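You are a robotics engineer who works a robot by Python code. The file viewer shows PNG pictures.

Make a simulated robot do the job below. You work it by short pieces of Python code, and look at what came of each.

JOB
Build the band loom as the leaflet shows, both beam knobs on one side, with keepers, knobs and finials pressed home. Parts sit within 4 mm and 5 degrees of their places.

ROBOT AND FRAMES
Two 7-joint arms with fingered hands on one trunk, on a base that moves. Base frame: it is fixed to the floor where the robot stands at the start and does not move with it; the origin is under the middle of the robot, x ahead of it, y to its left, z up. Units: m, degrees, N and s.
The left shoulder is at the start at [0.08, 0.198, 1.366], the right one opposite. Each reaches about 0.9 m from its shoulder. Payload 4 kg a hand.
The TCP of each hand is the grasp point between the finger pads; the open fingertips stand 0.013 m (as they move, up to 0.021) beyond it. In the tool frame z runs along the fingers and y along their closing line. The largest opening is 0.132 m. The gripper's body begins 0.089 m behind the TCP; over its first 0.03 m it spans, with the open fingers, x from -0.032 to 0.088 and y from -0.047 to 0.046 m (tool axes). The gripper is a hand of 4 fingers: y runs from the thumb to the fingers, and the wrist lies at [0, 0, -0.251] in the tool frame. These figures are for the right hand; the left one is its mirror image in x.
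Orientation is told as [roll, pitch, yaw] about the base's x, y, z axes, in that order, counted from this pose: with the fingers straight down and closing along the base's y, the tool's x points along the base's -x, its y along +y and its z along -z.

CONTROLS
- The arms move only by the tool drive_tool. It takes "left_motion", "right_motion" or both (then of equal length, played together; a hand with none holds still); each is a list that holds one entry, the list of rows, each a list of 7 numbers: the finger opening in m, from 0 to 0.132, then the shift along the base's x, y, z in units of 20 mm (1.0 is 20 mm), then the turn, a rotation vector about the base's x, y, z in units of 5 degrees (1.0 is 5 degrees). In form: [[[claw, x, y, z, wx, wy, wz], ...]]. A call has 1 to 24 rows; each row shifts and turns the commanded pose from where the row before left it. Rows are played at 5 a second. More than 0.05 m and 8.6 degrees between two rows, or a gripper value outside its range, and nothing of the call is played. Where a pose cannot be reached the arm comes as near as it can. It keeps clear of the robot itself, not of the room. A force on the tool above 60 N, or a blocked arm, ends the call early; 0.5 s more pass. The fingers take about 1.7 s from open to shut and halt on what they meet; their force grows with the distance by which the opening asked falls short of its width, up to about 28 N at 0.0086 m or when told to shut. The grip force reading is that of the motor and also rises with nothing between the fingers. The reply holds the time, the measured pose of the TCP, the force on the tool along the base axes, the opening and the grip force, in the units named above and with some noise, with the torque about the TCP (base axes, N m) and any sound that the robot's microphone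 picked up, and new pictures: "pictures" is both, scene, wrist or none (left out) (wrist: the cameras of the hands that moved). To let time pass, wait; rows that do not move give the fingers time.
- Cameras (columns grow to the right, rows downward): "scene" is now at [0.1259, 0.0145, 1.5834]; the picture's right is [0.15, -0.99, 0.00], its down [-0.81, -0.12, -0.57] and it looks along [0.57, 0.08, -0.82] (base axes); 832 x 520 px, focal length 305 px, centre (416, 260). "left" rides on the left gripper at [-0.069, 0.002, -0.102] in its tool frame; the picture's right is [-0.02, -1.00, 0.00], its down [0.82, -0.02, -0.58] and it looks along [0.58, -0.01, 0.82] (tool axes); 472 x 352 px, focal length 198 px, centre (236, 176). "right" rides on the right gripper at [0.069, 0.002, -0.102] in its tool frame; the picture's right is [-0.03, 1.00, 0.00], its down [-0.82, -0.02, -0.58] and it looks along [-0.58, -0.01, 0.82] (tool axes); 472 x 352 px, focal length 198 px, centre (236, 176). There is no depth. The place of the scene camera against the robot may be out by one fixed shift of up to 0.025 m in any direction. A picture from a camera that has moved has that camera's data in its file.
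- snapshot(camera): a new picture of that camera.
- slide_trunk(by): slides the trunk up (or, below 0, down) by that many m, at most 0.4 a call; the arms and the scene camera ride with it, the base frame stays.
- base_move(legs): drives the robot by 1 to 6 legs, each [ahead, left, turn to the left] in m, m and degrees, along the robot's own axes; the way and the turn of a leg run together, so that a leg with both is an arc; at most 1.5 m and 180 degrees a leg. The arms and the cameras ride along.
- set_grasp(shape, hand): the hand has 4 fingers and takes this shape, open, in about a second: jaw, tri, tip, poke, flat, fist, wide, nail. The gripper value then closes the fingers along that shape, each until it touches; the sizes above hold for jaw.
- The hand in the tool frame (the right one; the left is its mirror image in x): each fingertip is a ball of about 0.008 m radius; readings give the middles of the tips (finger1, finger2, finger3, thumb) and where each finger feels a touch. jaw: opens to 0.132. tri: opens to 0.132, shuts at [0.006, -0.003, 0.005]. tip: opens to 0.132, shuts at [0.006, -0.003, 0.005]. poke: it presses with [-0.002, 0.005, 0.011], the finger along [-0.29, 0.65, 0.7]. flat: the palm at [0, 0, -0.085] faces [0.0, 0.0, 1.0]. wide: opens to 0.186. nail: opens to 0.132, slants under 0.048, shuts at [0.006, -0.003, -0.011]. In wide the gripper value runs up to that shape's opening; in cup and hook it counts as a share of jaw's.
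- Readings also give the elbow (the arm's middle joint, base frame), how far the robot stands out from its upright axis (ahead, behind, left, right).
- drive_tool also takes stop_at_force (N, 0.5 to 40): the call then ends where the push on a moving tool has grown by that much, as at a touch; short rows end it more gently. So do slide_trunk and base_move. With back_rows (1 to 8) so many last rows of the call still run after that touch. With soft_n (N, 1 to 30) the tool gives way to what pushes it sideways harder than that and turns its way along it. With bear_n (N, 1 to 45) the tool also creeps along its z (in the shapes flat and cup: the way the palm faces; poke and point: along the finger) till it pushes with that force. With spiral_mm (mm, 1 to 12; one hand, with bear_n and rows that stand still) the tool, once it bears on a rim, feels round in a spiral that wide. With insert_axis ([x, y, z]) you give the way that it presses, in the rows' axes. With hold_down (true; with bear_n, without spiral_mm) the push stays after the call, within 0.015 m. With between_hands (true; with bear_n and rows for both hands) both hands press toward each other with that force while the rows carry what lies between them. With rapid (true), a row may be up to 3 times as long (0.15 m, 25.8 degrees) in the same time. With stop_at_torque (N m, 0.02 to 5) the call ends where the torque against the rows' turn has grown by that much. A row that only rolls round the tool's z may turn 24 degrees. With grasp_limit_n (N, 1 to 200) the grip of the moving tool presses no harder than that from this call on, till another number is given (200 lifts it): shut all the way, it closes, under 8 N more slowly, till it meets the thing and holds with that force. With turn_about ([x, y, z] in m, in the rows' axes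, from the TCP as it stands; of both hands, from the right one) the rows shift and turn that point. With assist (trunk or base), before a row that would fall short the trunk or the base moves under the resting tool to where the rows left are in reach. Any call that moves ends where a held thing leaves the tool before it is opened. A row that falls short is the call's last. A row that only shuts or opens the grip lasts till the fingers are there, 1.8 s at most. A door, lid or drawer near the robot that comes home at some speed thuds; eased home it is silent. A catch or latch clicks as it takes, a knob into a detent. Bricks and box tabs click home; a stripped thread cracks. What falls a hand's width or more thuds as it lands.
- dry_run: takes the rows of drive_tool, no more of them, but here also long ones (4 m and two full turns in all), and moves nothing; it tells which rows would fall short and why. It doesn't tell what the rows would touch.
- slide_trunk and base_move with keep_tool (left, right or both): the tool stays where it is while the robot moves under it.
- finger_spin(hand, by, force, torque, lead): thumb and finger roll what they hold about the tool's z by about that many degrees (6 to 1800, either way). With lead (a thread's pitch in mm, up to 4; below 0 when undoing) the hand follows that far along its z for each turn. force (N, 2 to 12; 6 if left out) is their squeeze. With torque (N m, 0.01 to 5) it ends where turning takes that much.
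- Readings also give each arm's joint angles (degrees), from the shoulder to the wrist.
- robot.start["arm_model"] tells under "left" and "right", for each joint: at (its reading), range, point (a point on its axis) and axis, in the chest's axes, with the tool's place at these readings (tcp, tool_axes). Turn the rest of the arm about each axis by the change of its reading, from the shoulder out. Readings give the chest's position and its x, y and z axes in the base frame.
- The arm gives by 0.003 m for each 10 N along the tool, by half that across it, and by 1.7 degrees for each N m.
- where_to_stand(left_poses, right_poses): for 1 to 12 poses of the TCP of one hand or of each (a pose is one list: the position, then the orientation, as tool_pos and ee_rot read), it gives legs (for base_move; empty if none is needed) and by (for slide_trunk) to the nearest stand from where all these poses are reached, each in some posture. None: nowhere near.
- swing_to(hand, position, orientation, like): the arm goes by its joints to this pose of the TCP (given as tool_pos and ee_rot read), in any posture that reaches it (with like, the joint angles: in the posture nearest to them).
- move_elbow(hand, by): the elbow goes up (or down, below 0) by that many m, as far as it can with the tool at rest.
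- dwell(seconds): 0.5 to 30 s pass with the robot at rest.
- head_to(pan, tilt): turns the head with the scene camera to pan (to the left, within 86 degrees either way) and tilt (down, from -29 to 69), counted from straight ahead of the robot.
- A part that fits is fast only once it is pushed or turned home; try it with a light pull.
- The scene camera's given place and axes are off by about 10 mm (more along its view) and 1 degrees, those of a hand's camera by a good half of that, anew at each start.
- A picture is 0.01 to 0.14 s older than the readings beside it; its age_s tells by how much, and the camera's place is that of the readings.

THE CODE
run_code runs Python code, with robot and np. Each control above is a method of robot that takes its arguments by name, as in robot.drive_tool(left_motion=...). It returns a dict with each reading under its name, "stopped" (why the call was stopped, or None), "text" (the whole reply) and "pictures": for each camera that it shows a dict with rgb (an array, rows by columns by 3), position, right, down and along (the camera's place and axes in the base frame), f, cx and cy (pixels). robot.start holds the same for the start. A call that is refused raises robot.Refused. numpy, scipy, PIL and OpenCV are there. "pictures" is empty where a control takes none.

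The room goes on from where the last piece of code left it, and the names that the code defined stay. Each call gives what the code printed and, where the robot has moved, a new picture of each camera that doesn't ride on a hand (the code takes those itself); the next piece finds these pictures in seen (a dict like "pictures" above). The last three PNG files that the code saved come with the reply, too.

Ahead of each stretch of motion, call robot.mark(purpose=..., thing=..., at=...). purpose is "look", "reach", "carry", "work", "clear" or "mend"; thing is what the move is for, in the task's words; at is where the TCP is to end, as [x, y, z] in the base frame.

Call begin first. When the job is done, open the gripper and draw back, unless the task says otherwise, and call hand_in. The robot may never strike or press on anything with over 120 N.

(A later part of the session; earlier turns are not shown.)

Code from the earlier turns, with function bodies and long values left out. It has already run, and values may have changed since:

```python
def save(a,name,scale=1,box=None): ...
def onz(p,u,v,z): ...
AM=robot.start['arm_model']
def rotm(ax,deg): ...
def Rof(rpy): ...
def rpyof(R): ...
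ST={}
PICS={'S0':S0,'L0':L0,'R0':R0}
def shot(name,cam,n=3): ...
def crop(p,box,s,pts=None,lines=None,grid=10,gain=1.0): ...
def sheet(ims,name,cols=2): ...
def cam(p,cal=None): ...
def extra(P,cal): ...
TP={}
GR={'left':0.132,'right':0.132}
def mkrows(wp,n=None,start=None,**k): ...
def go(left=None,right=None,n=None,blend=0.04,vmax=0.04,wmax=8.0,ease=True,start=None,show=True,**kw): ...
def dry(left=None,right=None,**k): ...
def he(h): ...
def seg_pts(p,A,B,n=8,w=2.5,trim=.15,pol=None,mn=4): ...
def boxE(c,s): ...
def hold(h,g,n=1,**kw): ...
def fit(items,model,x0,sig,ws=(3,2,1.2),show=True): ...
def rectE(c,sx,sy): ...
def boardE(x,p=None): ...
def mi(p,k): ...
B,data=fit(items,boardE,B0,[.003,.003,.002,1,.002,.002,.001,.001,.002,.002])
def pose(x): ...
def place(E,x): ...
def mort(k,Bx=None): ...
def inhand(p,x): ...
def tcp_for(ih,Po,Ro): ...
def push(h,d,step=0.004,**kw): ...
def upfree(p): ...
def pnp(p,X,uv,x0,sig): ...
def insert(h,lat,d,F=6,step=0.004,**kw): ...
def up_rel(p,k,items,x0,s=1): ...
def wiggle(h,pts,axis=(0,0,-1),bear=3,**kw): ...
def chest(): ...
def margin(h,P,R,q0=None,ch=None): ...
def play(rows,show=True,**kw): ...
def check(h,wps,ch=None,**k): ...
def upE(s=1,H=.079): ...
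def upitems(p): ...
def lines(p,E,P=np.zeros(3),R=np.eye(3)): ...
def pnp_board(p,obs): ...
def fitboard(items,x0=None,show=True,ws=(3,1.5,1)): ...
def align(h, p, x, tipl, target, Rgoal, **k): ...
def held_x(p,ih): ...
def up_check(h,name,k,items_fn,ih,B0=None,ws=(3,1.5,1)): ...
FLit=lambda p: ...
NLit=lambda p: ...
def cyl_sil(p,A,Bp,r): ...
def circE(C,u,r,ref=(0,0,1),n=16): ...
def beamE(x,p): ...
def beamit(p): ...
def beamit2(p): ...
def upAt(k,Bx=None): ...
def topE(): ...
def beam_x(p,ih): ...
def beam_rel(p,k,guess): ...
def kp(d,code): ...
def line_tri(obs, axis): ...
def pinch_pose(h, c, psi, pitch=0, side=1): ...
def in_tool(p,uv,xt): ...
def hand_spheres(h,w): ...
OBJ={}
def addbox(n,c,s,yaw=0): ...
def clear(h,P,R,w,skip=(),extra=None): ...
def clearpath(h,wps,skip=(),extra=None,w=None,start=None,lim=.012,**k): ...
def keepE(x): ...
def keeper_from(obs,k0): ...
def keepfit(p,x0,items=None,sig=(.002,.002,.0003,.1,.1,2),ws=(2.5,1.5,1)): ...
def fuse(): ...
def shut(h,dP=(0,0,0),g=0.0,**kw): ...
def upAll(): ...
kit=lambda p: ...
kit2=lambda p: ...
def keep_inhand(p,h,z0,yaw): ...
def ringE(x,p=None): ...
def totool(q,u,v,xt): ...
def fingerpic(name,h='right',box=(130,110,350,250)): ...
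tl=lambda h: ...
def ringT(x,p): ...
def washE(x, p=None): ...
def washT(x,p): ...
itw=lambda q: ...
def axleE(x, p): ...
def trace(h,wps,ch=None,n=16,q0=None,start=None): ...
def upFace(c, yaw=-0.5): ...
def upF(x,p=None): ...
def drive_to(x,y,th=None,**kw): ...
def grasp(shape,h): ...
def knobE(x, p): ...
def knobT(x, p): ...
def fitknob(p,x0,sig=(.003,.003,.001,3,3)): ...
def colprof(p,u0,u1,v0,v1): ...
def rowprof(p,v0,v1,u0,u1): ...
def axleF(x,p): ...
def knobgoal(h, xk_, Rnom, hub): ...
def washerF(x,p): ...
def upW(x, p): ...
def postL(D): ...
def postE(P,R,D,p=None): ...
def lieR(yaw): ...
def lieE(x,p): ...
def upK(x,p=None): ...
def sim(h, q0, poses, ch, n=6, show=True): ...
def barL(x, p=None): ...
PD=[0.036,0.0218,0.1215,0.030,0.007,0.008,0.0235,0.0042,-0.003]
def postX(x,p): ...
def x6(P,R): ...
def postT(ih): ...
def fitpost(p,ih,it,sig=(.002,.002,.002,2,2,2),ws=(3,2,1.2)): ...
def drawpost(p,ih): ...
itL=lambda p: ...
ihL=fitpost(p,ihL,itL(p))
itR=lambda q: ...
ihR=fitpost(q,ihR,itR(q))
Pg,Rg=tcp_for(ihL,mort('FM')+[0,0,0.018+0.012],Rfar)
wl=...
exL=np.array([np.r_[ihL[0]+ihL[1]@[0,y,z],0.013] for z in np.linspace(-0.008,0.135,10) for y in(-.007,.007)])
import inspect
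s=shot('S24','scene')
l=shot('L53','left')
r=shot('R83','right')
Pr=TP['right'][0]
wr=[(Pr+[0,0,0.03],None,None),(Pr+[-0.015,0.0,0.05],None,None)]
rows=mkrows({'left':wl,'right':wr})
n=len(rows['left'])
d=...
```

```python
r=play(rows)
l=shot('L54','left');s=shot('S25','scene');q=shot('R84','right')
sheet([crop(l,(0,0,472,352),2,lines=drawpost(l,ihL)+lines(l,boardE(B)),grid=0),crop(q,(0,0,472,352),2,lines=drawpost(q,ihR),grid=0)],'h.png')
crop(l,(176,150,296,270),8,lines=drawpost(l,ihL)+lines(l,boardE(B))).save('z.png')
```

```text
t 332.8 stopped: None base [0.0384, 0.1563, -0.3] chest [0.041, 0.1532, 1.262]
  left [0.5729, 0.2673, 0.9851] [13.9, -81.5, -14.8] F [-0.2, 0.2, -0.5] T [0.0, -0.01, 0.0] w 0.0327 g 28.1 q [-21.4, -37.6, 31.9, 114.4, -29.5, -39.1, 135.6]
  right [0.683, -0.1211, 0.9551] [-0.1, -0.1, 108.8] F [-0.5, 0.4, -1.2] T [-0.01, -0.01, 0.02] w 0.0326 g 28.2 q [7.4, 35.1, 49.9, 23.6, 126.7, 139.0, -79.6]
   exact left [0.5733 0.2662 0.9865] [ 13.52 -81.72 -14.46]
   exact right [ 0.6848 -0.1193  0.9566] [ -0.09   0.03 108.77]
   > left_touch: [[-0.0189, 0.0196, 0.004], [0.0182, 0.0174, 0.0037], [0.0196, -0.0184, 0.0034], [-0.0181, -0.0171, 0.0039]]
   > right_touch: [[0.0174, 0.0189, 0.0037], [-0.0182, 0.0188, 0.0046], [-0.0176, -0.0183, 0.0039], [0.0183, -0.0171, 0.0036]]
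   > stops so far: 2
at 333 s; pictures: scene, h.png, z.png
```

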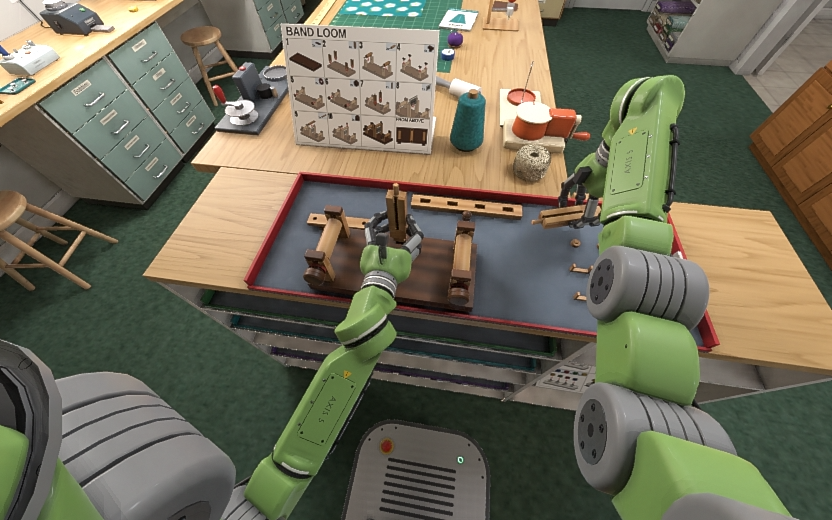

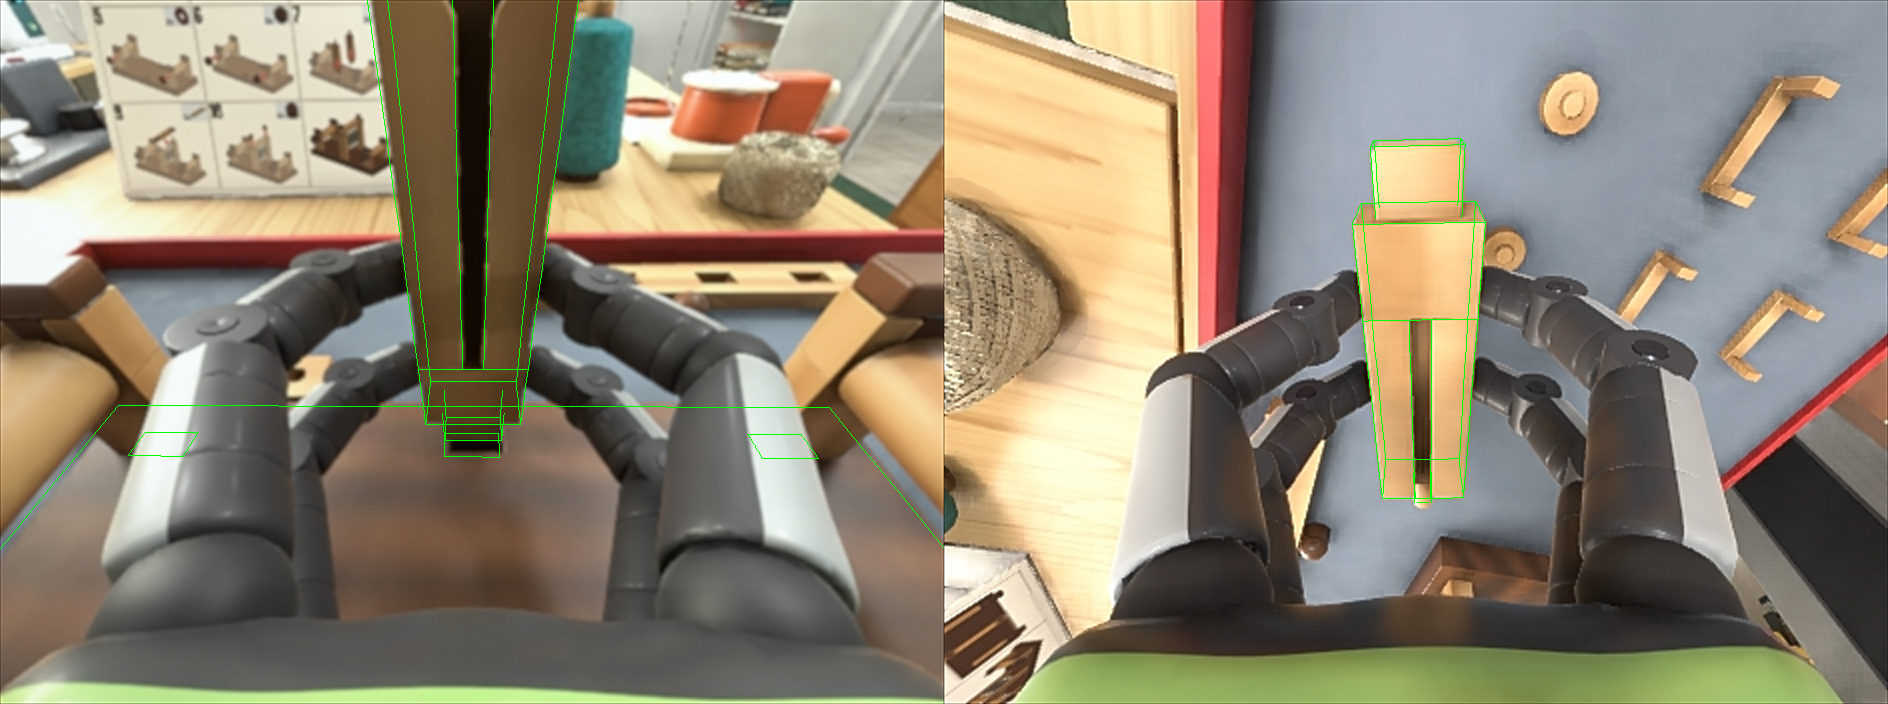

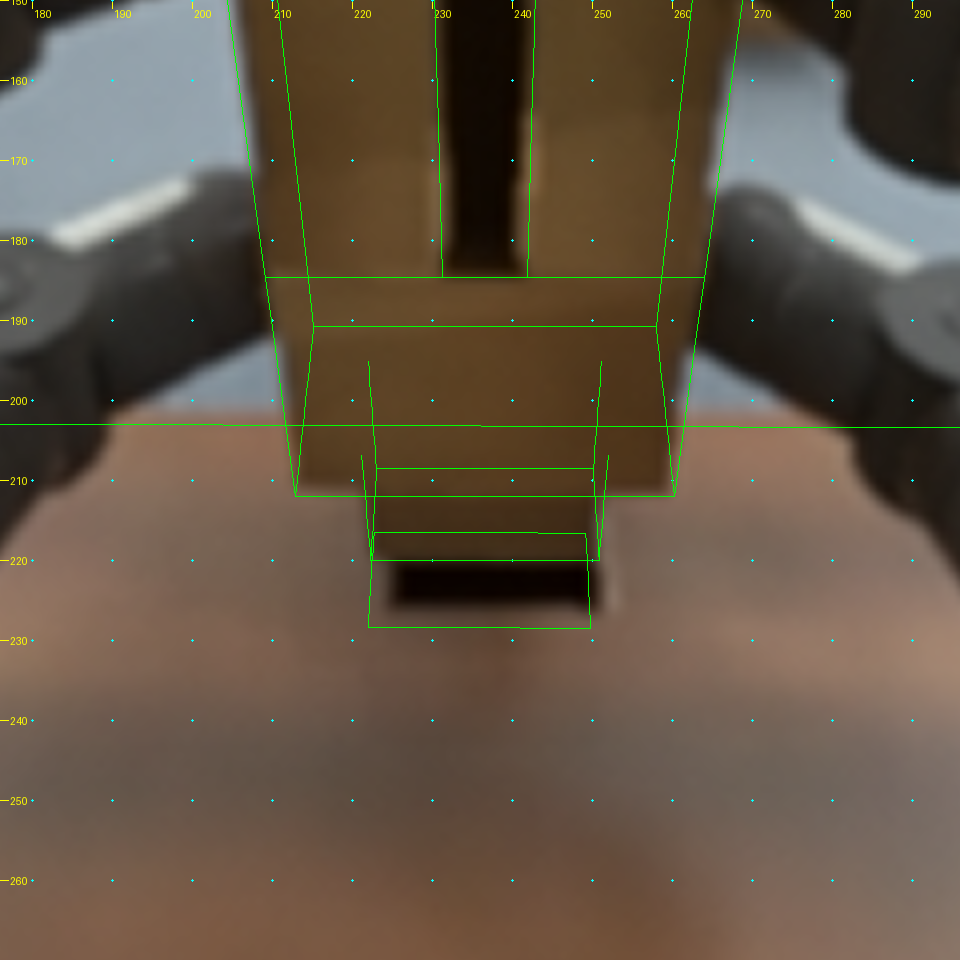

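```python
l=PICS['L54']
print(cam(l)[0])
ih2=fitpost(l,ihL,itL(l));print(ih2[0],ihL[0])
E=boardE(B);print([ (i,np.round((a+b)/2,3)) for i,(a,b) in enumerate(E[:4])]); print([(it[1],np.round((E[it[1]][0]+E[it[1]][1])/2,4)) for it in mi(l,'FM')])
sheet([crop(l,(206,190,266,240),14,gain=1.8)],'z.png',1)
for v in (222,223,224): print(v,l['rgb'][v,218:256].sum(1))
print(l['rgb'][214:232,230:244].sum(2).mean(1).round())
print(l['rgb'][196:208,196:208].mean(1).round());print(l['rgb'][196:208,266:278].mean(1).round())
```

```text
[0.4784 0.2676 1.068 ]
fit [0.0009 0.     0.0013 0.3641 0.5437 0.3447] 
 sd [0.0004 0.0001 0.0003 0.7944 0.1927 0.1405] 
 res [(0, -0.0), (1, -0.15), (0, -0.02), (1, 0.25), (4, 0.52), (5, -0.72), (6, -0.04), (2, -0.08), (17, 0.16), (15, -0.25), (16, 0.08)]
[ 0.0422 -0.0004  0.0128] [ 0.0412 -0.0006  0.0119]
[(0, array([0.52 , 0.093, 0.914])), (1, array([0.601, 0.267, 0.914])), (2, array([0.523, 0.443, 0.914])), (3, array([0.441, 0.269, 0.914]))]
[(20, array([0.5792, 0.2552, 0.9135])), (21, array([0.5856, 0.2674, 0.9135])), (22, array([0.5794, 0.2798, 0.9135])), (23, array([0.573 , 0.2675, 0.9135]))]
222 [258 258 255 253 245 231 166  82  25  13  12  12  12  12  12  12  12  13  14  13  13  14  12  14  14  14  13  15  13  13  12  35 119 239 318 310 294 294]
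223 [260 255 256 251 247 231 164  79  26  13  14  14  16  14  14  15  16  16  14  14  15  16  14  14  16  16  16  15  15  13  14  35 116 240 330 315 292 293]
224 [257 253 254 247 249 233 160  78  31  20  21  22  21  23  23  25  23  23  20  20  23  23  25  25  27  32  32  33  36  32  22  45 120 246 339 323 292 291]
[140. 136. 134. 137. 138. 123.  69.  18.  13.  15.  24.  89. 167. 211. 221. 222. 223. 228.]
[[ 92.  98. 104.]
 [104. 114. 120.]
 [118. 128. 136.]
 [129. 137. 144.]
 [136. 137. 139.]
 [139. 125. 120.]
 [139. 112.  98.]
 [141. 108.  88.]
 [143. 108.  86.]
 [142. 108.  85.]
 [140. 107.  86.]
 [139. 106.  86.]]
[[ 43.  41.  39.]
 [ 58.  58.  58.]
 [ 75.  77.  78.]
 [ 91.  92.  94.]
 [110. 104. 103.]
 [129. 112. 104.]
 [142. 114.  99.]
 [149. 115.  95.]
 [153. 117.  95.]
 [153. 117.  96.]
 [151. 117.  96.]
 [150. 116.  96.]]
at 333 s; pictures: z.png
```

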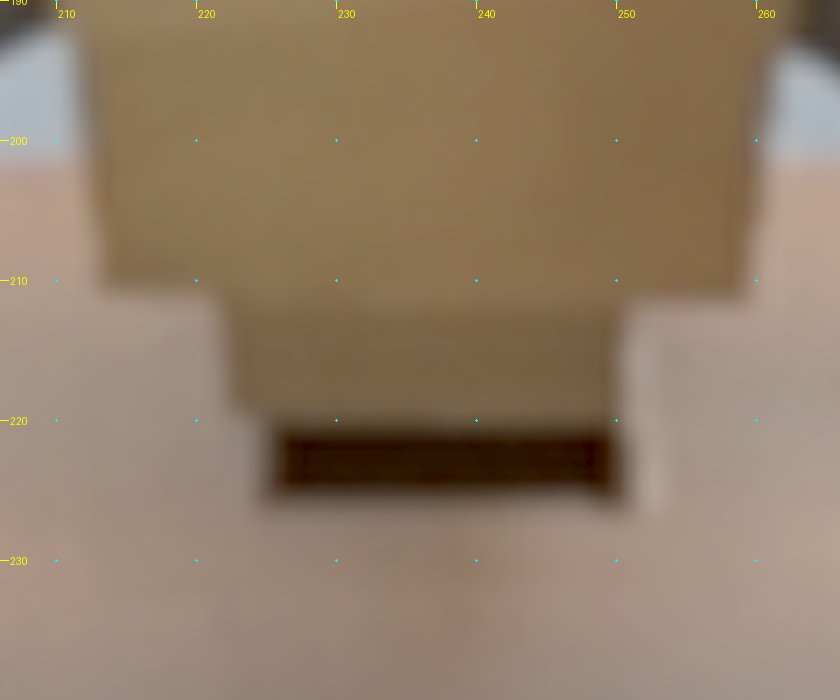

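```python
a=onz(l,224.3,226.0,.9135);b=onz(l,251.2,226.3,.9135);print(a,b,(a+b)/2,np.linalg.norm(a-b))
print('far edge',onz(l,202,201.0,.9135),onz(l,272,201.2,.9135))
x=held_x(l,ih2);Po,Ro=pose(x);print('post',Po,Ro,'tip',Po+Ro@[0,0,-.018])
x=held_x(l,ihL);Po,Ro=pose(x);print('post(old)',Po,Ro,'tip',Po+Ro@[0,0,-.018])
crop(l,(0,100,472,300),4,lines=lines(l,sum([boxE(OBJ[k][0],OBJ[k][1]*2) for k in('kpFL','kpFR','upFL','upFR')],[])),grid=20,gain=1.3).save('z.png')
```

```text
[0.5756 0.2779 0.9135] [0.5752 0.2539 0.9135] [0.5754 0.2659 0.9135] 0.02400833627478889
far edge [0.6043 0.3013 0.9135] [0.6037 0.2315 0.9135]
post [0.5801 0.2671 0.943 ] [[-0.9998 -0.0129  0.0121]
 [ 0.0128 -0.9999 -0.0048]
 [ 0.0121 -0.0046  0.9999]] tip [0.5799 0.2672 0.925 ]
post(old) [0.5794 0.2669 0.9441] [[-1.     -0.0061  0.0024]
 [ 0.0061 -1.      0.0005]
 [ 0.0024  0.0006  1.    ]] tip [0.5793 0.2669 0.9261]
at 333 s; pictures: z.png
```

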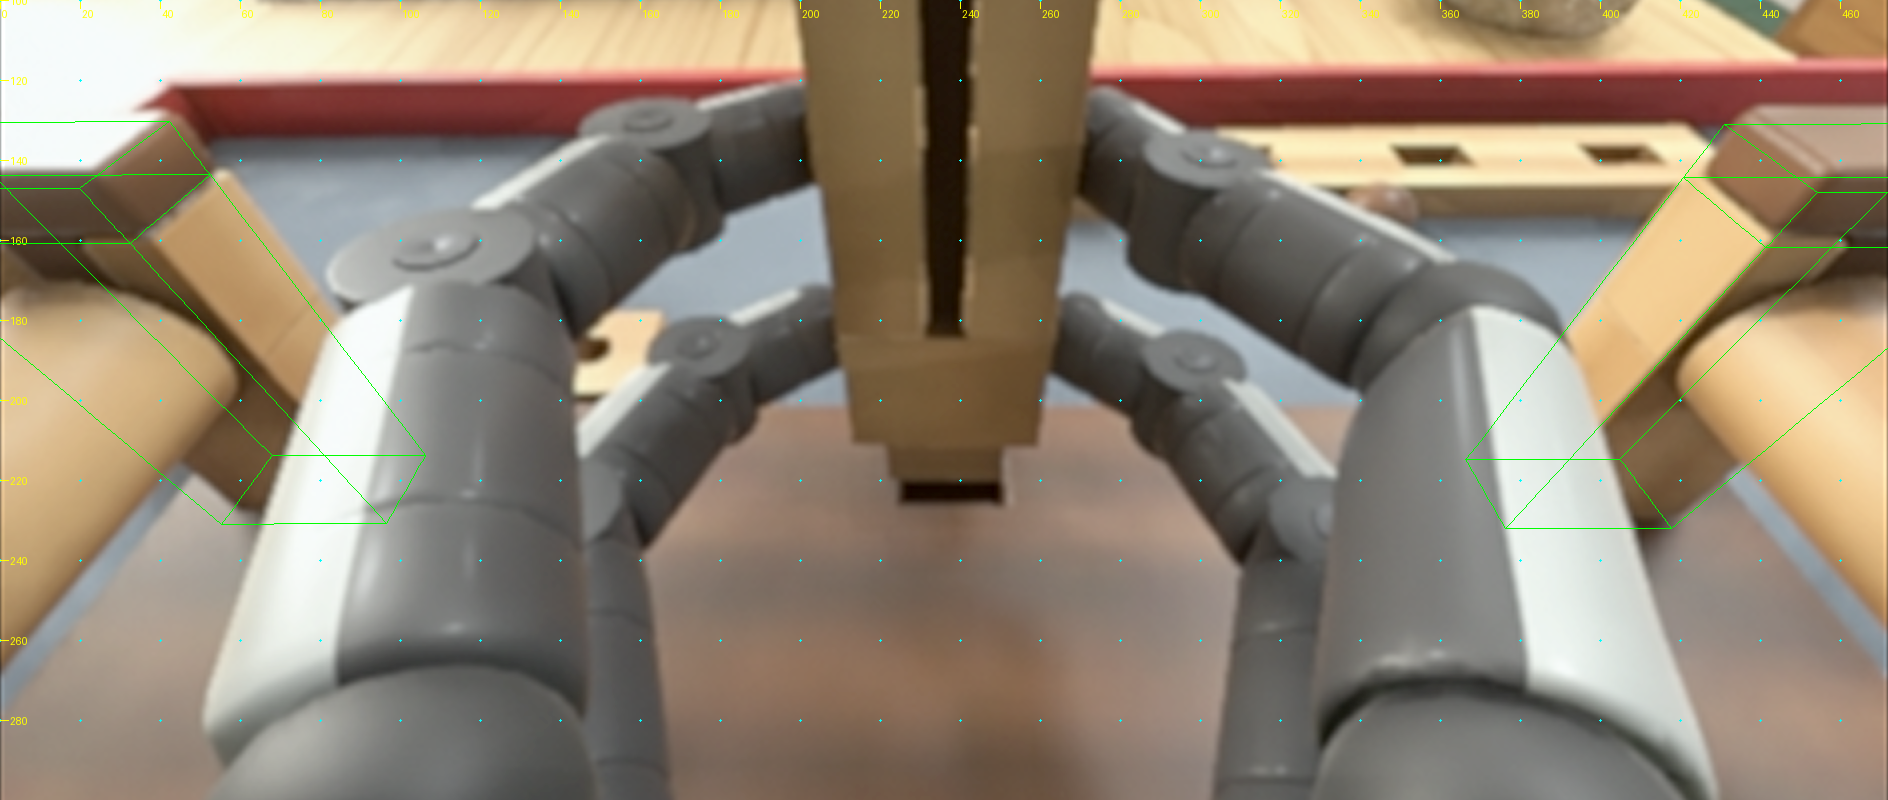

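```python
robot.mark(purpose='carry',thing='slotted post',at=[0.575,0.265,0.956])
r=insert('left',[0.0016,-0.0012,-0.006],[0,0,-0.028],F=6)
l=shot('L55','left')
crop(l,(176,150,296,270),8,gain=1.5).save('z.png')
```

```text
t 334.4 stopped: stopped in row 5 (left hand): the force on the tool changed by as much as was asked; the commanded pose now lies on the row's line, as far along as the tool got base [0.0384, 0.1563, -0.3] chest [0.0438, 0.1524, 1.2621]
  left [0.5739, 0.2661, 0.9729] [14.0, -81.4, -14.9] F [0.5, -0.6, -0.8] T [0.04, -0.03, 0.01] w 0.0327 g 28.4 q [-21.6, -36.9, 30.3, 113.5, -32.0, -37.7, 137.6]
   exact left [0.5745 0.2651 0.9752] [ 13.93 -81.65 -14.78]
   > left_touch: [[-0.0192, 0.0187, 0.0041], [0.0184, 0.0178, 0.0044], [0.0188, -0.0178, 0.0037], [-0.018, -0.0171, 0.0041]]
   > right_touch: [[0.0182, 0.0191, 0.0047], [-0.0178, 0.0174, 0.0056], [-0.018, -0.0178, 0.0039], [0.0181, -0.0173, 0.0043]]
   > stops so far: 2
   went [ 0.0012 -0.001  -0.0113]
at 334 s; pictures: scene, z.png
```

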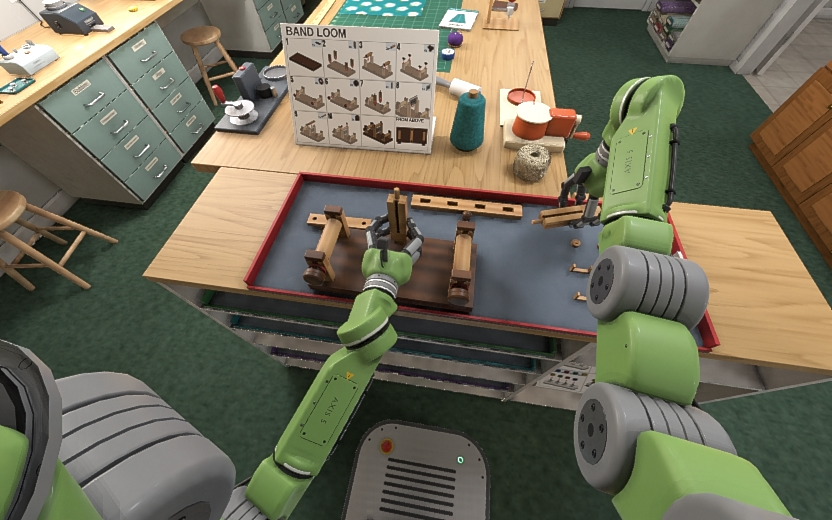

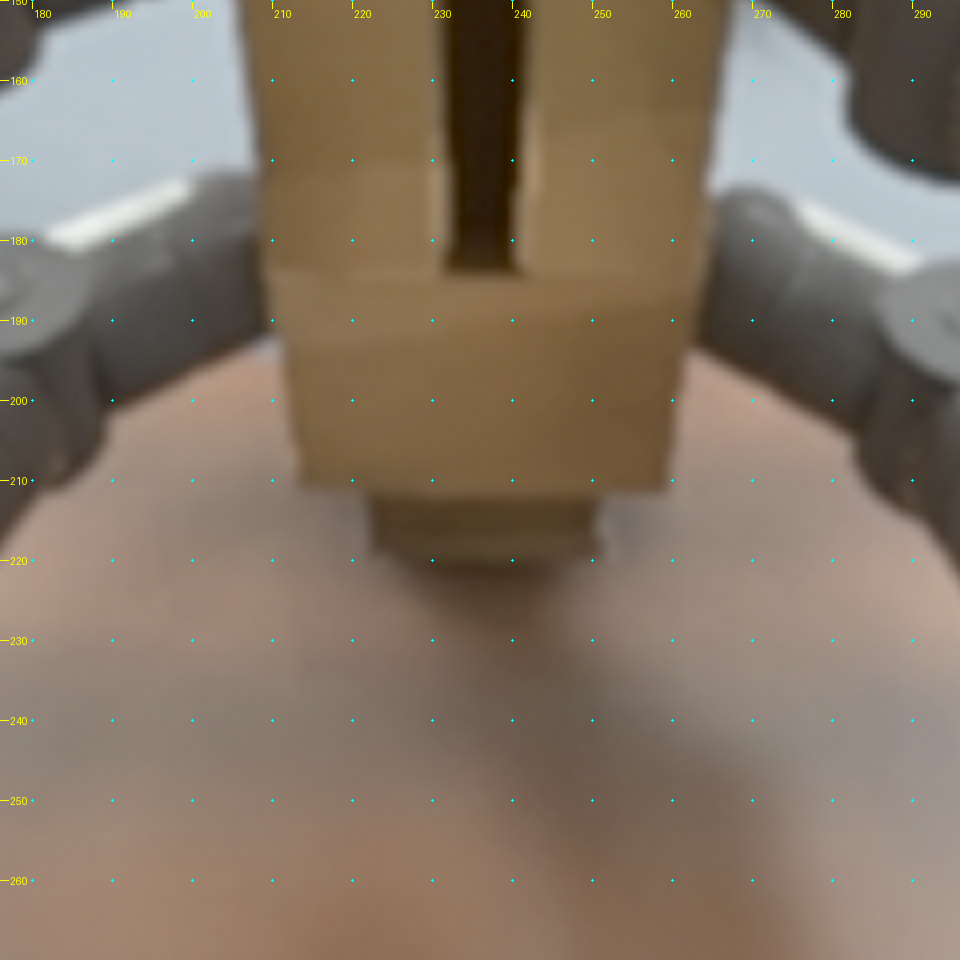

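```python
l=PICS['L55'];print(cam(l)[0])
Bm=B.copy();Bm[0]+=.0023;Bm[1]-=.0016
sheet([crop(l,(206,195,266,235),14,gain=1.8),crop(l,(206,195,266,235),14,gain=1.8,lines=lines(l,boardE(Bm))+drawpost(l,ih2)),crop(PICS['L54'],(206,195,266,235),14,gain=1.8)],'z.png',2)
print(l['rgb'][212:226,218:256].sum(2)//3)
x=held_x(l,ih2);Po,Ro=pose(x);print('tip',Po+Ro@[0,0,-.018])
crop(l,(0,100,472,300),4,lines=lines(l,boardE(Bm)),grid=20,gain=1.3).save('z2.png')
```

```text
[0.4797 0.2663 1.0568]
[[66 66 63 51 37 33 35 35 34 36 37 39 39 40 39 39 37 38 38 38 39 38 39 39 38 38 37 38 38 37 36 37 43 57 67 70 71 74]
 [68 67 66 54 37 29 30 30 30 30 31 30 31 30 30 29 29 30 31 31 32 32 32 32 32 32 31 31 32 31 29 30 42 60 70 72 74 76]
 [69 68 67 57 38 29 29 30 31 30 30 29 29 29 28 30 30 30 30 31 31 31 31 32 32 32 32 31 30 29 28 30 46 68 72 71 72 75]
 [72 71 70 60 40 29 29 29 29 28 28 28 27 27 27 29 29 29 29 30 29 31 30 31 32 32 31 31 30 29 28 32 53 74 75 71 72 76]
 [73 73 72 64 43 30 30 30 29 29 29 28 27 28 29 30 30 31 30 30 31 32 33 33 34 34 34 33 33 32 33 35 53 74 78 73 73 76]
 [74 73 74 66 45 31 31 31 32 31 31 31 31 31 32 33 34 33 35 34 35 35 36 36 37 37 36 37 37 36 36 37 47 65 77 75 74 76]
 [75 74 74 67 48 36 34 31 31 31 32 32 33 32 34 33 34 34 36 36 37 36 37 36 37 37 37 38 39 36 36 38 45 61 79 78 75 77]
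 [76 75 74 68 55 51 45 37 32 31 30 30 30 30 30 30 30 31 32 33 33 33 33 32 33 34 36 37 39 40 41 44 50 65 81 80 79 80]
 [77 77 75 71 65 61 54 46 40 33 30 27 25 25 24 24 24 24 24 25 25 25 25 26 28 29 32 37 41 46 52 57 63 70 77 80 80 83]
 [79 78 76 73 69 64 58 53 47 39 34 31 27 25 23 22 22 21 22 22 21 22 23 24 26 28 32 38 44 51 58 63 69 74 78 81 83 86]
 [81 80 78 75 72 67 62 58 51 46 40 36 33 30 28 27 26 26 26 24 25 26 26 27 28 32 35 40 46 54 60 65 69 76 80 83 85 87]
 [83 82 79 78 75 72 68 62 57 51 46 41 39 36 34 32 30 29 29 29 29 30 31 31 32 35 40 44 51 57 62 69 73 78 83 86 87 89]
 [84 82 80 79 77 74 72 68 64 58 52 47 42 39 36 34 32 32 32 32 32 32 33 33 36 40 43 49 53 60 66 70 75 79 84 87 89 90]
 [85 83 82 81 78 76 76 73 69 64 58 53 48 43 40 38 37 35 35 34 35 34 35 36 38 43 47 53 56 62 68 73 77 81 85 89 91 91]]
tip [0.5811 0.2663 0.9137]
at 334 s; pictures: z.png, z2.png
```

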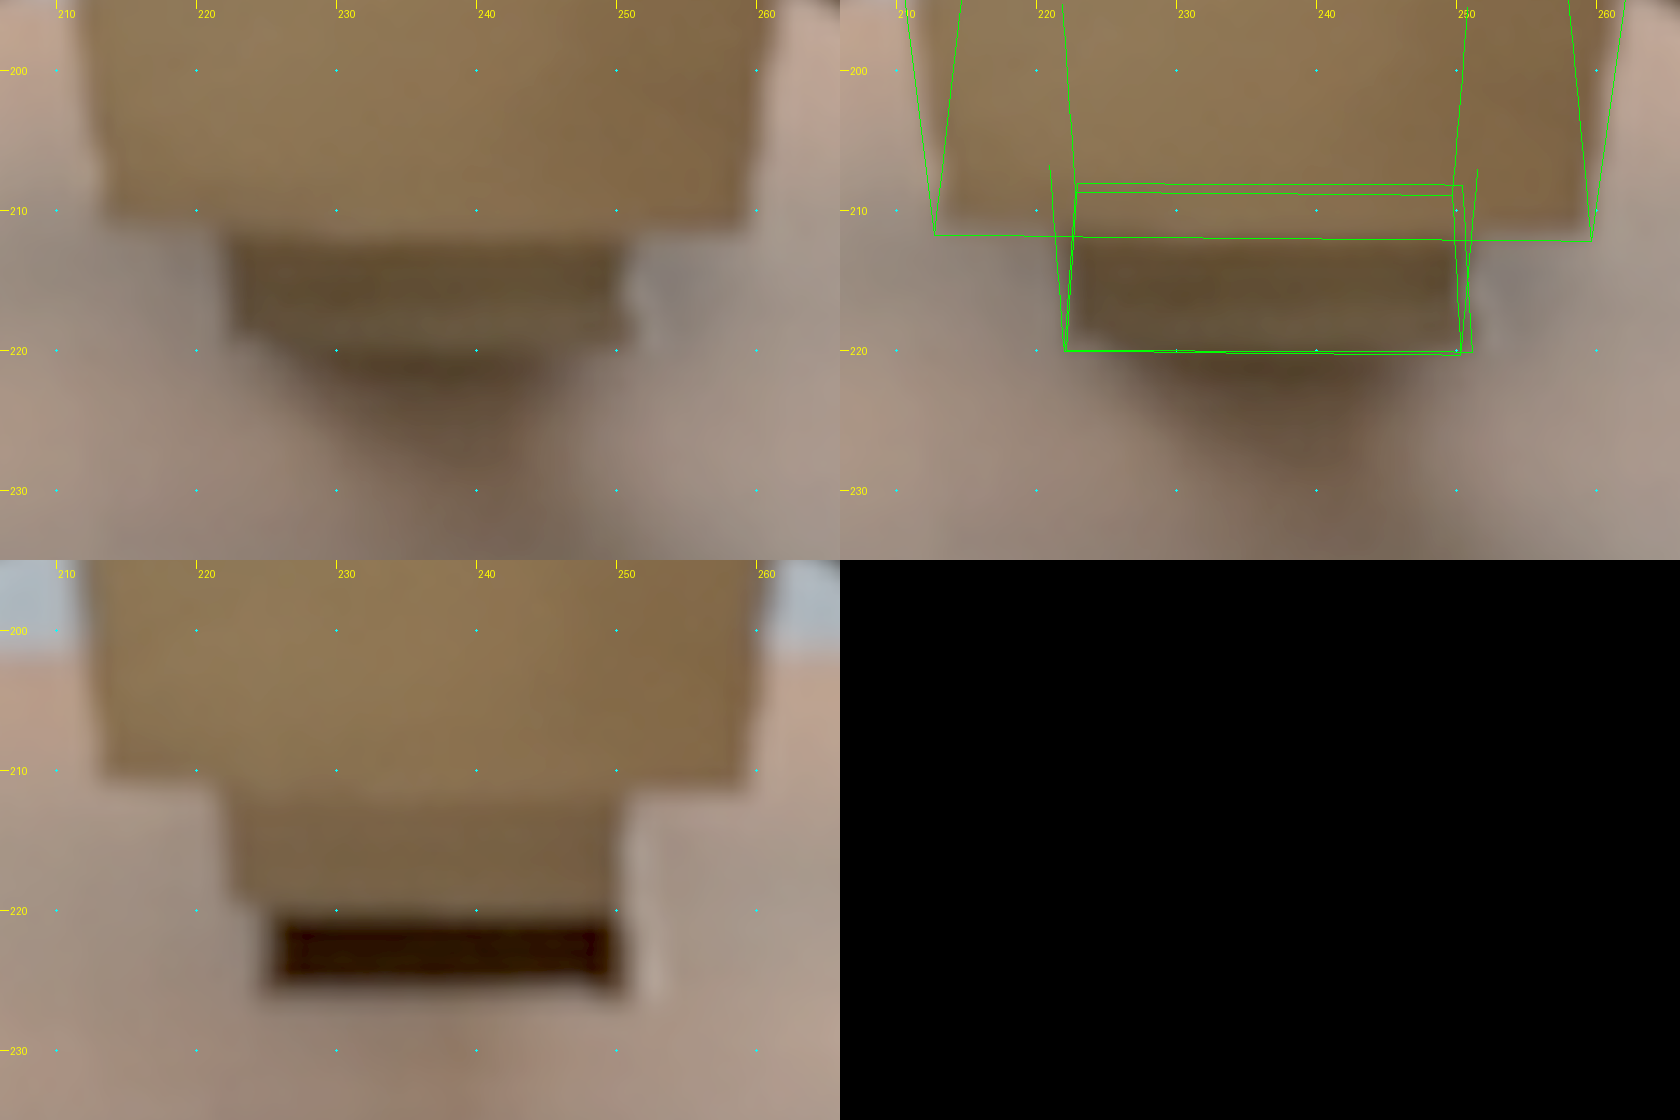

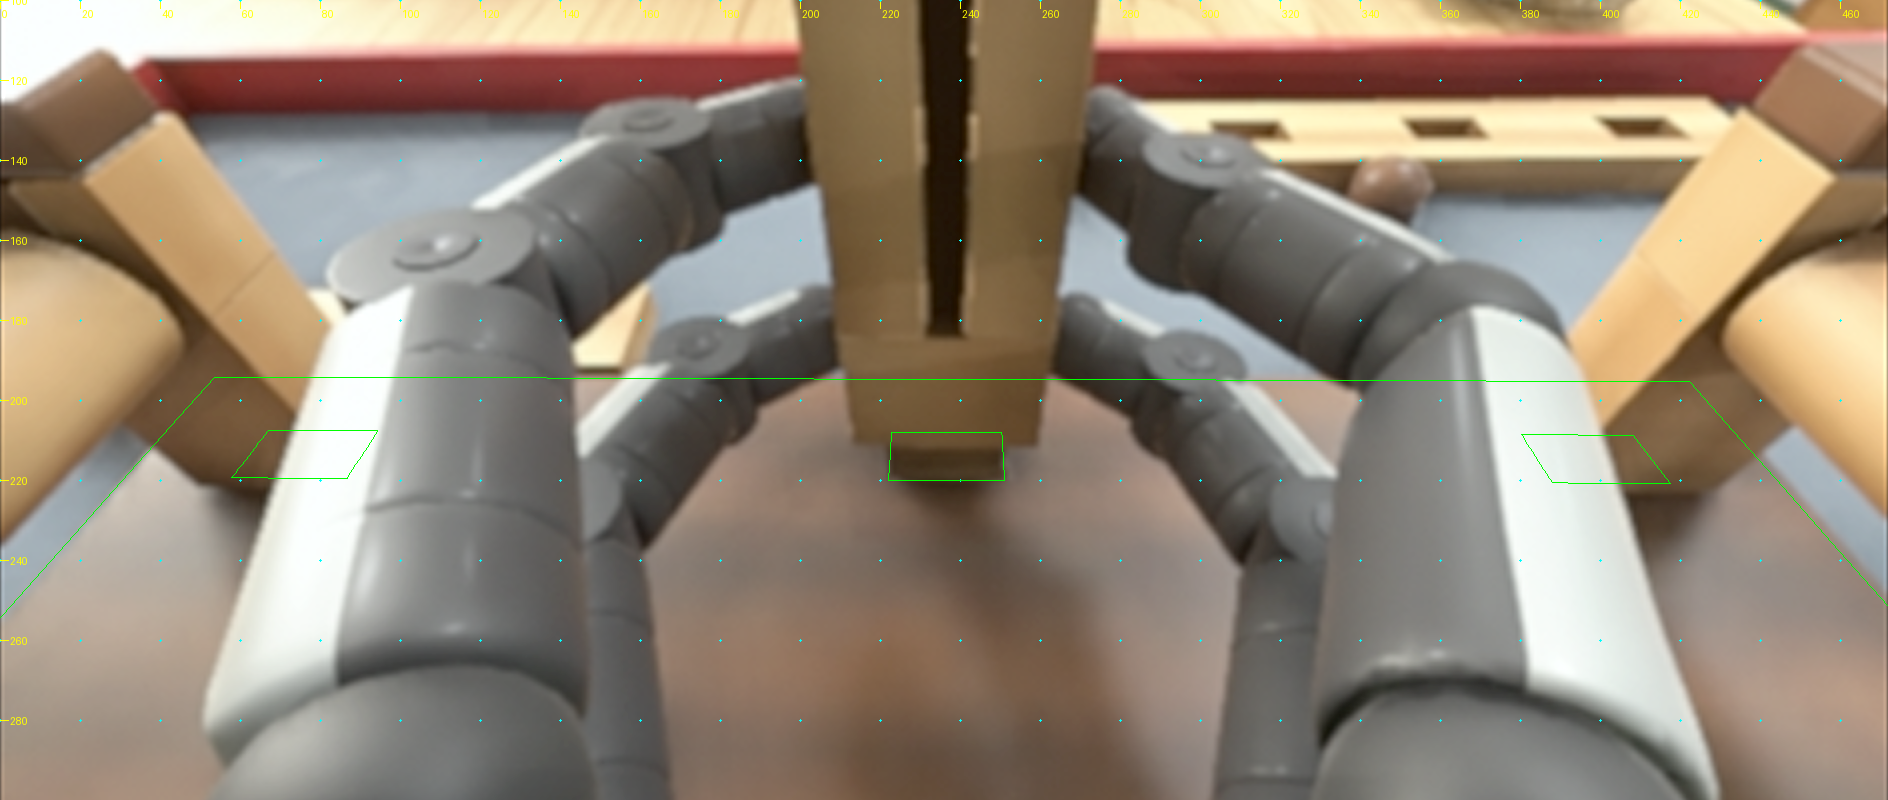

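```python
robot.mark(purpose='work',thing='slotted post',at=[0.575,0.2645,0.956])
r=wiggle('left',[[0.4,-0.8,0],[1.0,-1.0,0],[0.8,-0.6,0]],bear=3)
l=shot('L56','left')
crop(l,(186,170,286,250),9,gain=1.6).save('z.png')
```

```text
t 335.3 stopped: None base [0.0384, 0.1563, -0.3] chest [0.0422, 0.153, 1.261]
  left [0.5737, 0.2661, 0.9717] [14.3, -81.6, -15.3] F [-1.3, -0.4, -0.3] T [0.04, 0.01, 0.02] w 0.0327 g 28.4 q [-21.6, -36.5, 29.9, 113.1, -32.6, -37.3, 138.1]
   exact left [0.5748 0.2643 0.9729] [ 14.21 -81.72 -15.12]
   > left_touch: [[-0.0195, 0.0196, 0.004], [0.0182, 0.0177, 0.0042], [0.0188, -0.0181, 0.0045], [-0.0175, -0.0173, 0.0033]]
   > right_touch: [[0.0177, 0.0177, 0.0038], [-0.0184, 0.0174, 0.006], [-0.0184, -0.0181, 0.004], [0.018, -0.018, 0.0035]]
   > stops so far: 2
   went [ 0.0002 -0.0008 -0.0024] [-0.0002  0.     -0.0012]
at 335 s; pictures: scene, z.png
```

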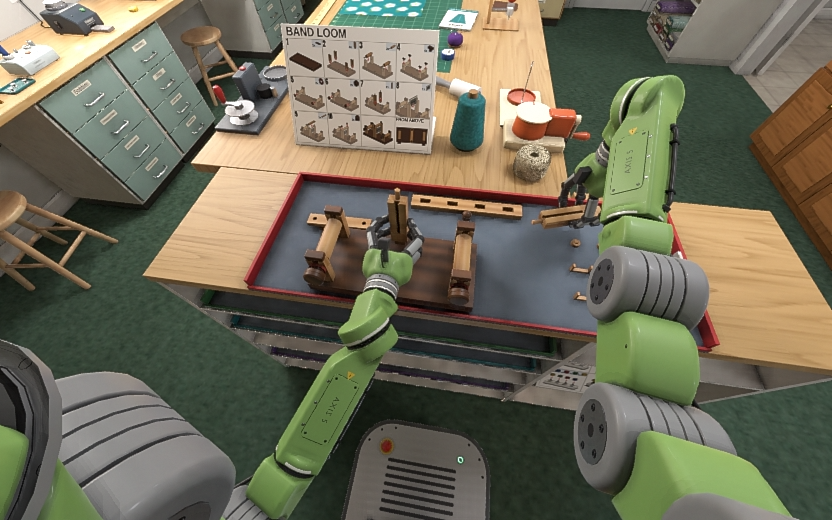

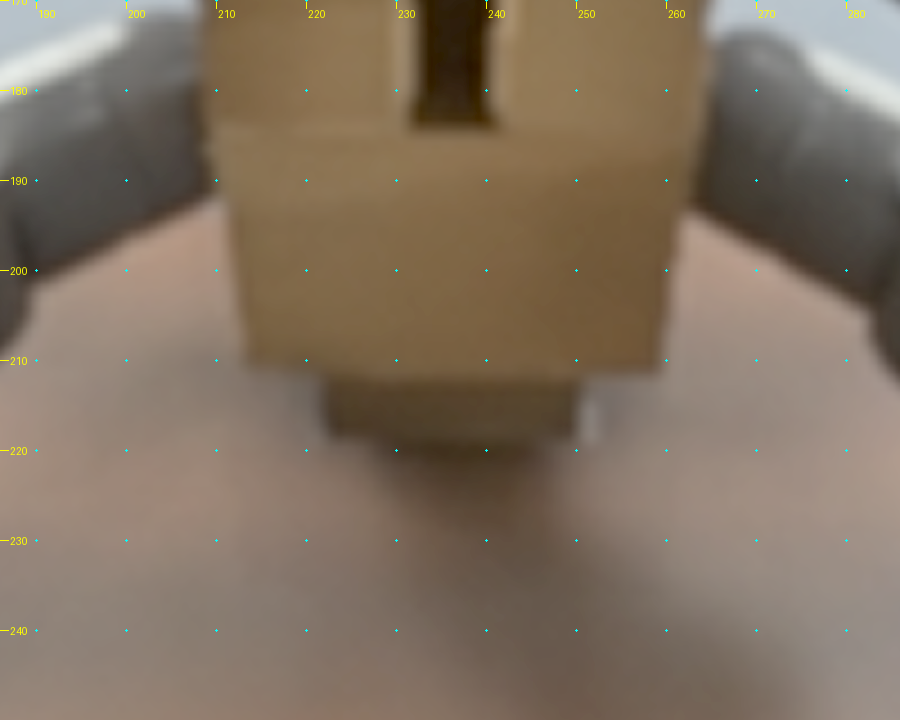

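```python
r=insert('left',[0,0,0],[-0.0002,0,-0.021],F=8)
l=shot('L57','left')
crop(l,(186,160,286,240),9,gain=1.6).save('z.png')
x=held_x(l,ih2);Po,Ro=pose(x);print('shoulder',Po)
```

```text
t 336.8 stopped: None base [0.0384, 0.1563, -0.3] chest [0.0407, 0.1533, 1.2627]
  left [0.5732, 0.2662, 0.9565] [13.8, -82.1, -14.7] F [-0.7, -0.1, 7.3] T [-0.06, -0.05, 0.04] w 0.0327 g 28.1 q [-21.5, -35.4, 27.0, 111.9, -37.1, -34.4, 141.7]
   exact left [0.5743 0.264  0.9575] [ 13.71 -82.23 -14.6 ]
   > left_touch: [[-0.0185, 0.0195, 0.0045], [0.0178, 0.0175, 0.004], [0.0189, -0.0182, 0.0039], [-0.0189, -0.0162, 0.0041]]
   > right_touch: [[0.0176, 0.0178, 0.004], [-0.0177, 0.0175, 0.0051], [-0.0182, -0.0188, 0.0041], [0.0183, -0.019, 0.0028]]
   > stops so far: 2
   went [-0.0004 -0.0003 -0.0153]
shoulder [0.5815 0.2649 0.914 ]
at 337 s; pictures: scene, z.png
```

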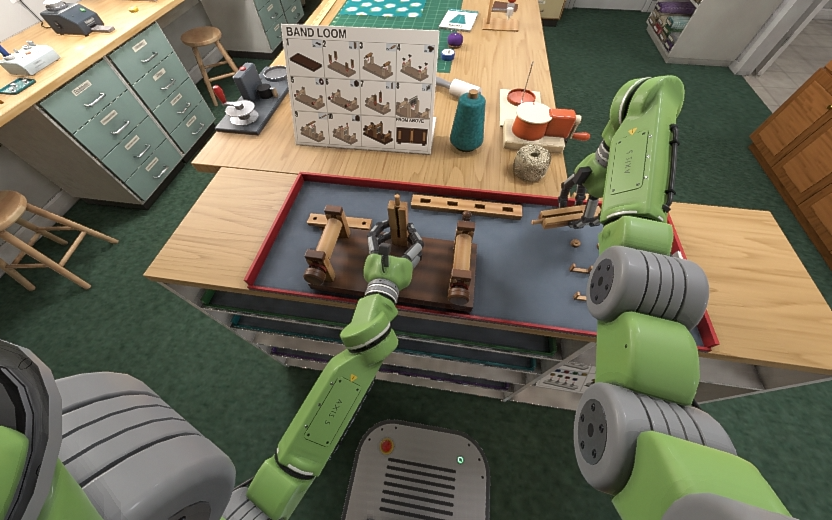

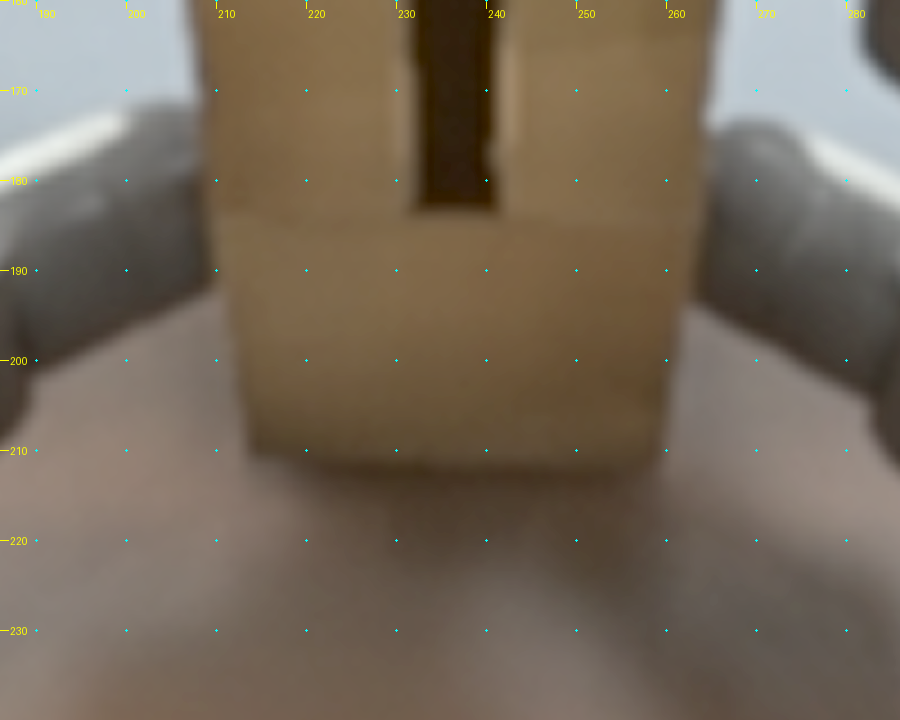

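```python
farpost=held_x(PICS['L57'],ih2)
addbox('postF',[0.5805,0.266,0.9743],[0.022,0.036,0.1215]);addbox('pinF',[0.5845,0.266,1.047],[0.009,0.009,0.024])
ch=np.array([-0.019,0.153,1.402])
qL=np.array(ST['left_joint angles']);qR=np.array(ST['right_joint angles'])
print(AM['left']['range'],AM['right']['range'])
def hand_over(al,C,tilt=0,zp=.105):
    # C: post shoulder; post upright, slot toward al+180
    Ro=rotm([0,0,1],al)@rotm([0,1,0],tilt)@rotm([0,0,1],180)
    PR,RR=tcp_for(ihR,C,Ro)
    RL=Ro@Rof([0,0,0]);PL=np.array(C)+Ro@[0,0,zp]-RL@[.018,0,.005]
    return Ro,(PR,RR),(PL,RL)
for al,C in ((70,(0.50,0.02,0.98)),(90,(0.48,0.02,0.98)),(90,(0.48,0.10,1.04)),(108,(0.48,0.02,0.98))):
    Ro,a,b=hand_over(al,C);print('alpha',al,C,rpyof(b[1]))
    sim('right',qR,[a],ch,n=12)
    pre=(b[0]+[0,0,.06],b[1]);fin=(np.array([0.464+.018,0.267,1.055]),Rof([0,0,0]))
    mid=(np.array([0.5,0.17,1.16]),Rof([0,-20,-40]))
    sim('left',qL,[mid,pre,b,(b[0]+[0,0,.06],b[1]),(fin[0]+[0,-0.02,.07],fin[1]),fin,(fin[0]-[0,0,.032],fin[1])],ch,n=10)
```

```text
[[-107.0, 107.0], [-66.0, 124.0], [-26.0, 95.0], [2.0, 147.0], [-164.0, 164.0], [-164.0, 164.0], [-172.0, 172.0]] [[-107.0, 107.0], [-66.0, 124.0], [-26.0, 95.0], [2.0, 147.0], [-164.0, 164.0], [-164.0, 164.0], [-172.0, 172.0]]
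alpha 70 (0.5, 0.02, 0.98) [   0.    0. -110.]
   right [0.498 0.014 1.023] [  26.   26.   43.    3.  163.  163. -102.] err 144.6 wm 1
   left [0.5  0.17 1.16] [ -18.  -13.   88.   53.   64. -143.  128.] err 0.0 wm 21
   left [0.494 0.003 1.15 ] [ -39.   36.   52.   29.   70. -159.   88.] err 0.0 wm 5
   left [0.494 0.003 1.09 ] [ -39.   33.   42.   40.   63. -151.   81.] err 0.0 wm 6
   left [0.494 0.003 1.15 ] [ -39.   36.   52.   29.   70. -159.   88.] err 0.0 wm 5
   left [0.482 0.247 1.125] [ -13.   -7.   94.   31.   69. -158.  171.] err 9.8 wm 1
   left [0.482 0.267 1.055] [ -11.  -12.   83.   43.   62. -150.  163.] err 5.8 wm 1
   left [0.482 0.267 1.023] [ -11.  -12.   76.   47.   58. -145.  159.] err 0.0 wm 9
alpha 90 (0.48, 0.02, 0.98) [  0.   0. -90.]
   right [0.48  0.013 1.023] [  24.   73.  -25.    3.  163.  163. -123.] err 77.9 wm 1
   left [0.5  0.17 1.16] [ -18.  -13.   88.   53.   64. -143.  128.] err 0.0 wm 21
   left [0.48  0.002 1.15 ] [ -40.   32.   60.   24.   68. -157.  107.] err 0.0 wm 7
   left [0.48  0.002 1.09 ] [ -40.   28.   50.   35.   61. -149.  100.] err 0.0 wm 8
   left [0.48  0.002 1.15 ] [ -40.   32.   60.   24.   67. -156.  107.] err 0.0 wm 8
   left [0.482 0.247 1.125] [ -13.   -7.   94.   31.   69. -158.  171.] err 9.8 wm 1
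   left [0.482 0.267 1.055] [ -11.  -12.   83.   43.   62. -150.  163.] err 5.8 wm 1
   left [0.482 0.267 1.023] [ -11.  -12.   76.   47.   58. -145.  159.] err 0.0 wm 9
alpha 90 (0.48, 0.1, 1.04) [  0.   0. -90.]
   right [0.48  0.093 1.083] [ 12.  16.  65.   3. 163. 163. -92.] err 126.6 wm 1
   left [0.5  0.17 1.16] [ -18.  -13.   88.   53.   64. -143.  128.] err 0.0 wm 21
   left [0.48  0.082 1.21 ] [ -33.   25.   88.    4.   73. -163.  106.] err 0.0 wm 1
   left [0.48  0.082 1.15 ] [ -33.   16.   81.   19.   68. -157.  101.] err 0.0 wm 1
   left [0.48  0.082 1.21 ] [ -33.   25.   88.    4.   73. -163.  106.] err 0.0 wm 1
   left [0.482 0.247 1.125] [ -13.   -7.   94.   31.   69. -158.  171.] err 9.8 wm 1
   left [0.482 0.267 1.055] [ -11.  -12.   83.   43.   62. -150.  163.] err 5.8 wm 1
   left [0.482 0.267 1.023] [ -11.  -12.   76.   47.   58. -145.  159.] err 0.0 wm 9
alpha 108 (0.48, 0.02, 0.98) [  0.   0. -72.]
   right [0.482 0.014 1.023] [  20.   71.  -21.    3.  163.  163. -121.] err 33.6 wm 1
   left [0.5  0.17 1.16] [ -18.  -13.   88.   53.   64. -143.  128.] err 0.0 wm 21
   left [0.486 0.003 1.15 ] [ -39.   33.   60.   21.   64. -153.  121.] err 0.0 wm 11
   left [0.486 0.003 1.09 ] [ -39.   29.   52.   30.   58. -145.  115.] err 0.0 wm 12
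   left [0.486 0.003 1.15 ] [ -39.   33.   61.   21.   64. -152.  121.] err 0.0 wm 12
   left [0.482 0.247 1.125] [ -13.   -7.   94.   31.   69. -158.  171.] err 9.8 wm 1
   left [0.482 0.267 1.055] [ -11.  -12.   83.   43.   62. -150.  163.] err 5.8 wm 1
   left [0.482 0.267 1.023] [ -11.  -12.   76.   47.   58. -145.  159.] err 0.0 wm 9
at 337 s; pictures: none, as the robot has not moved
```

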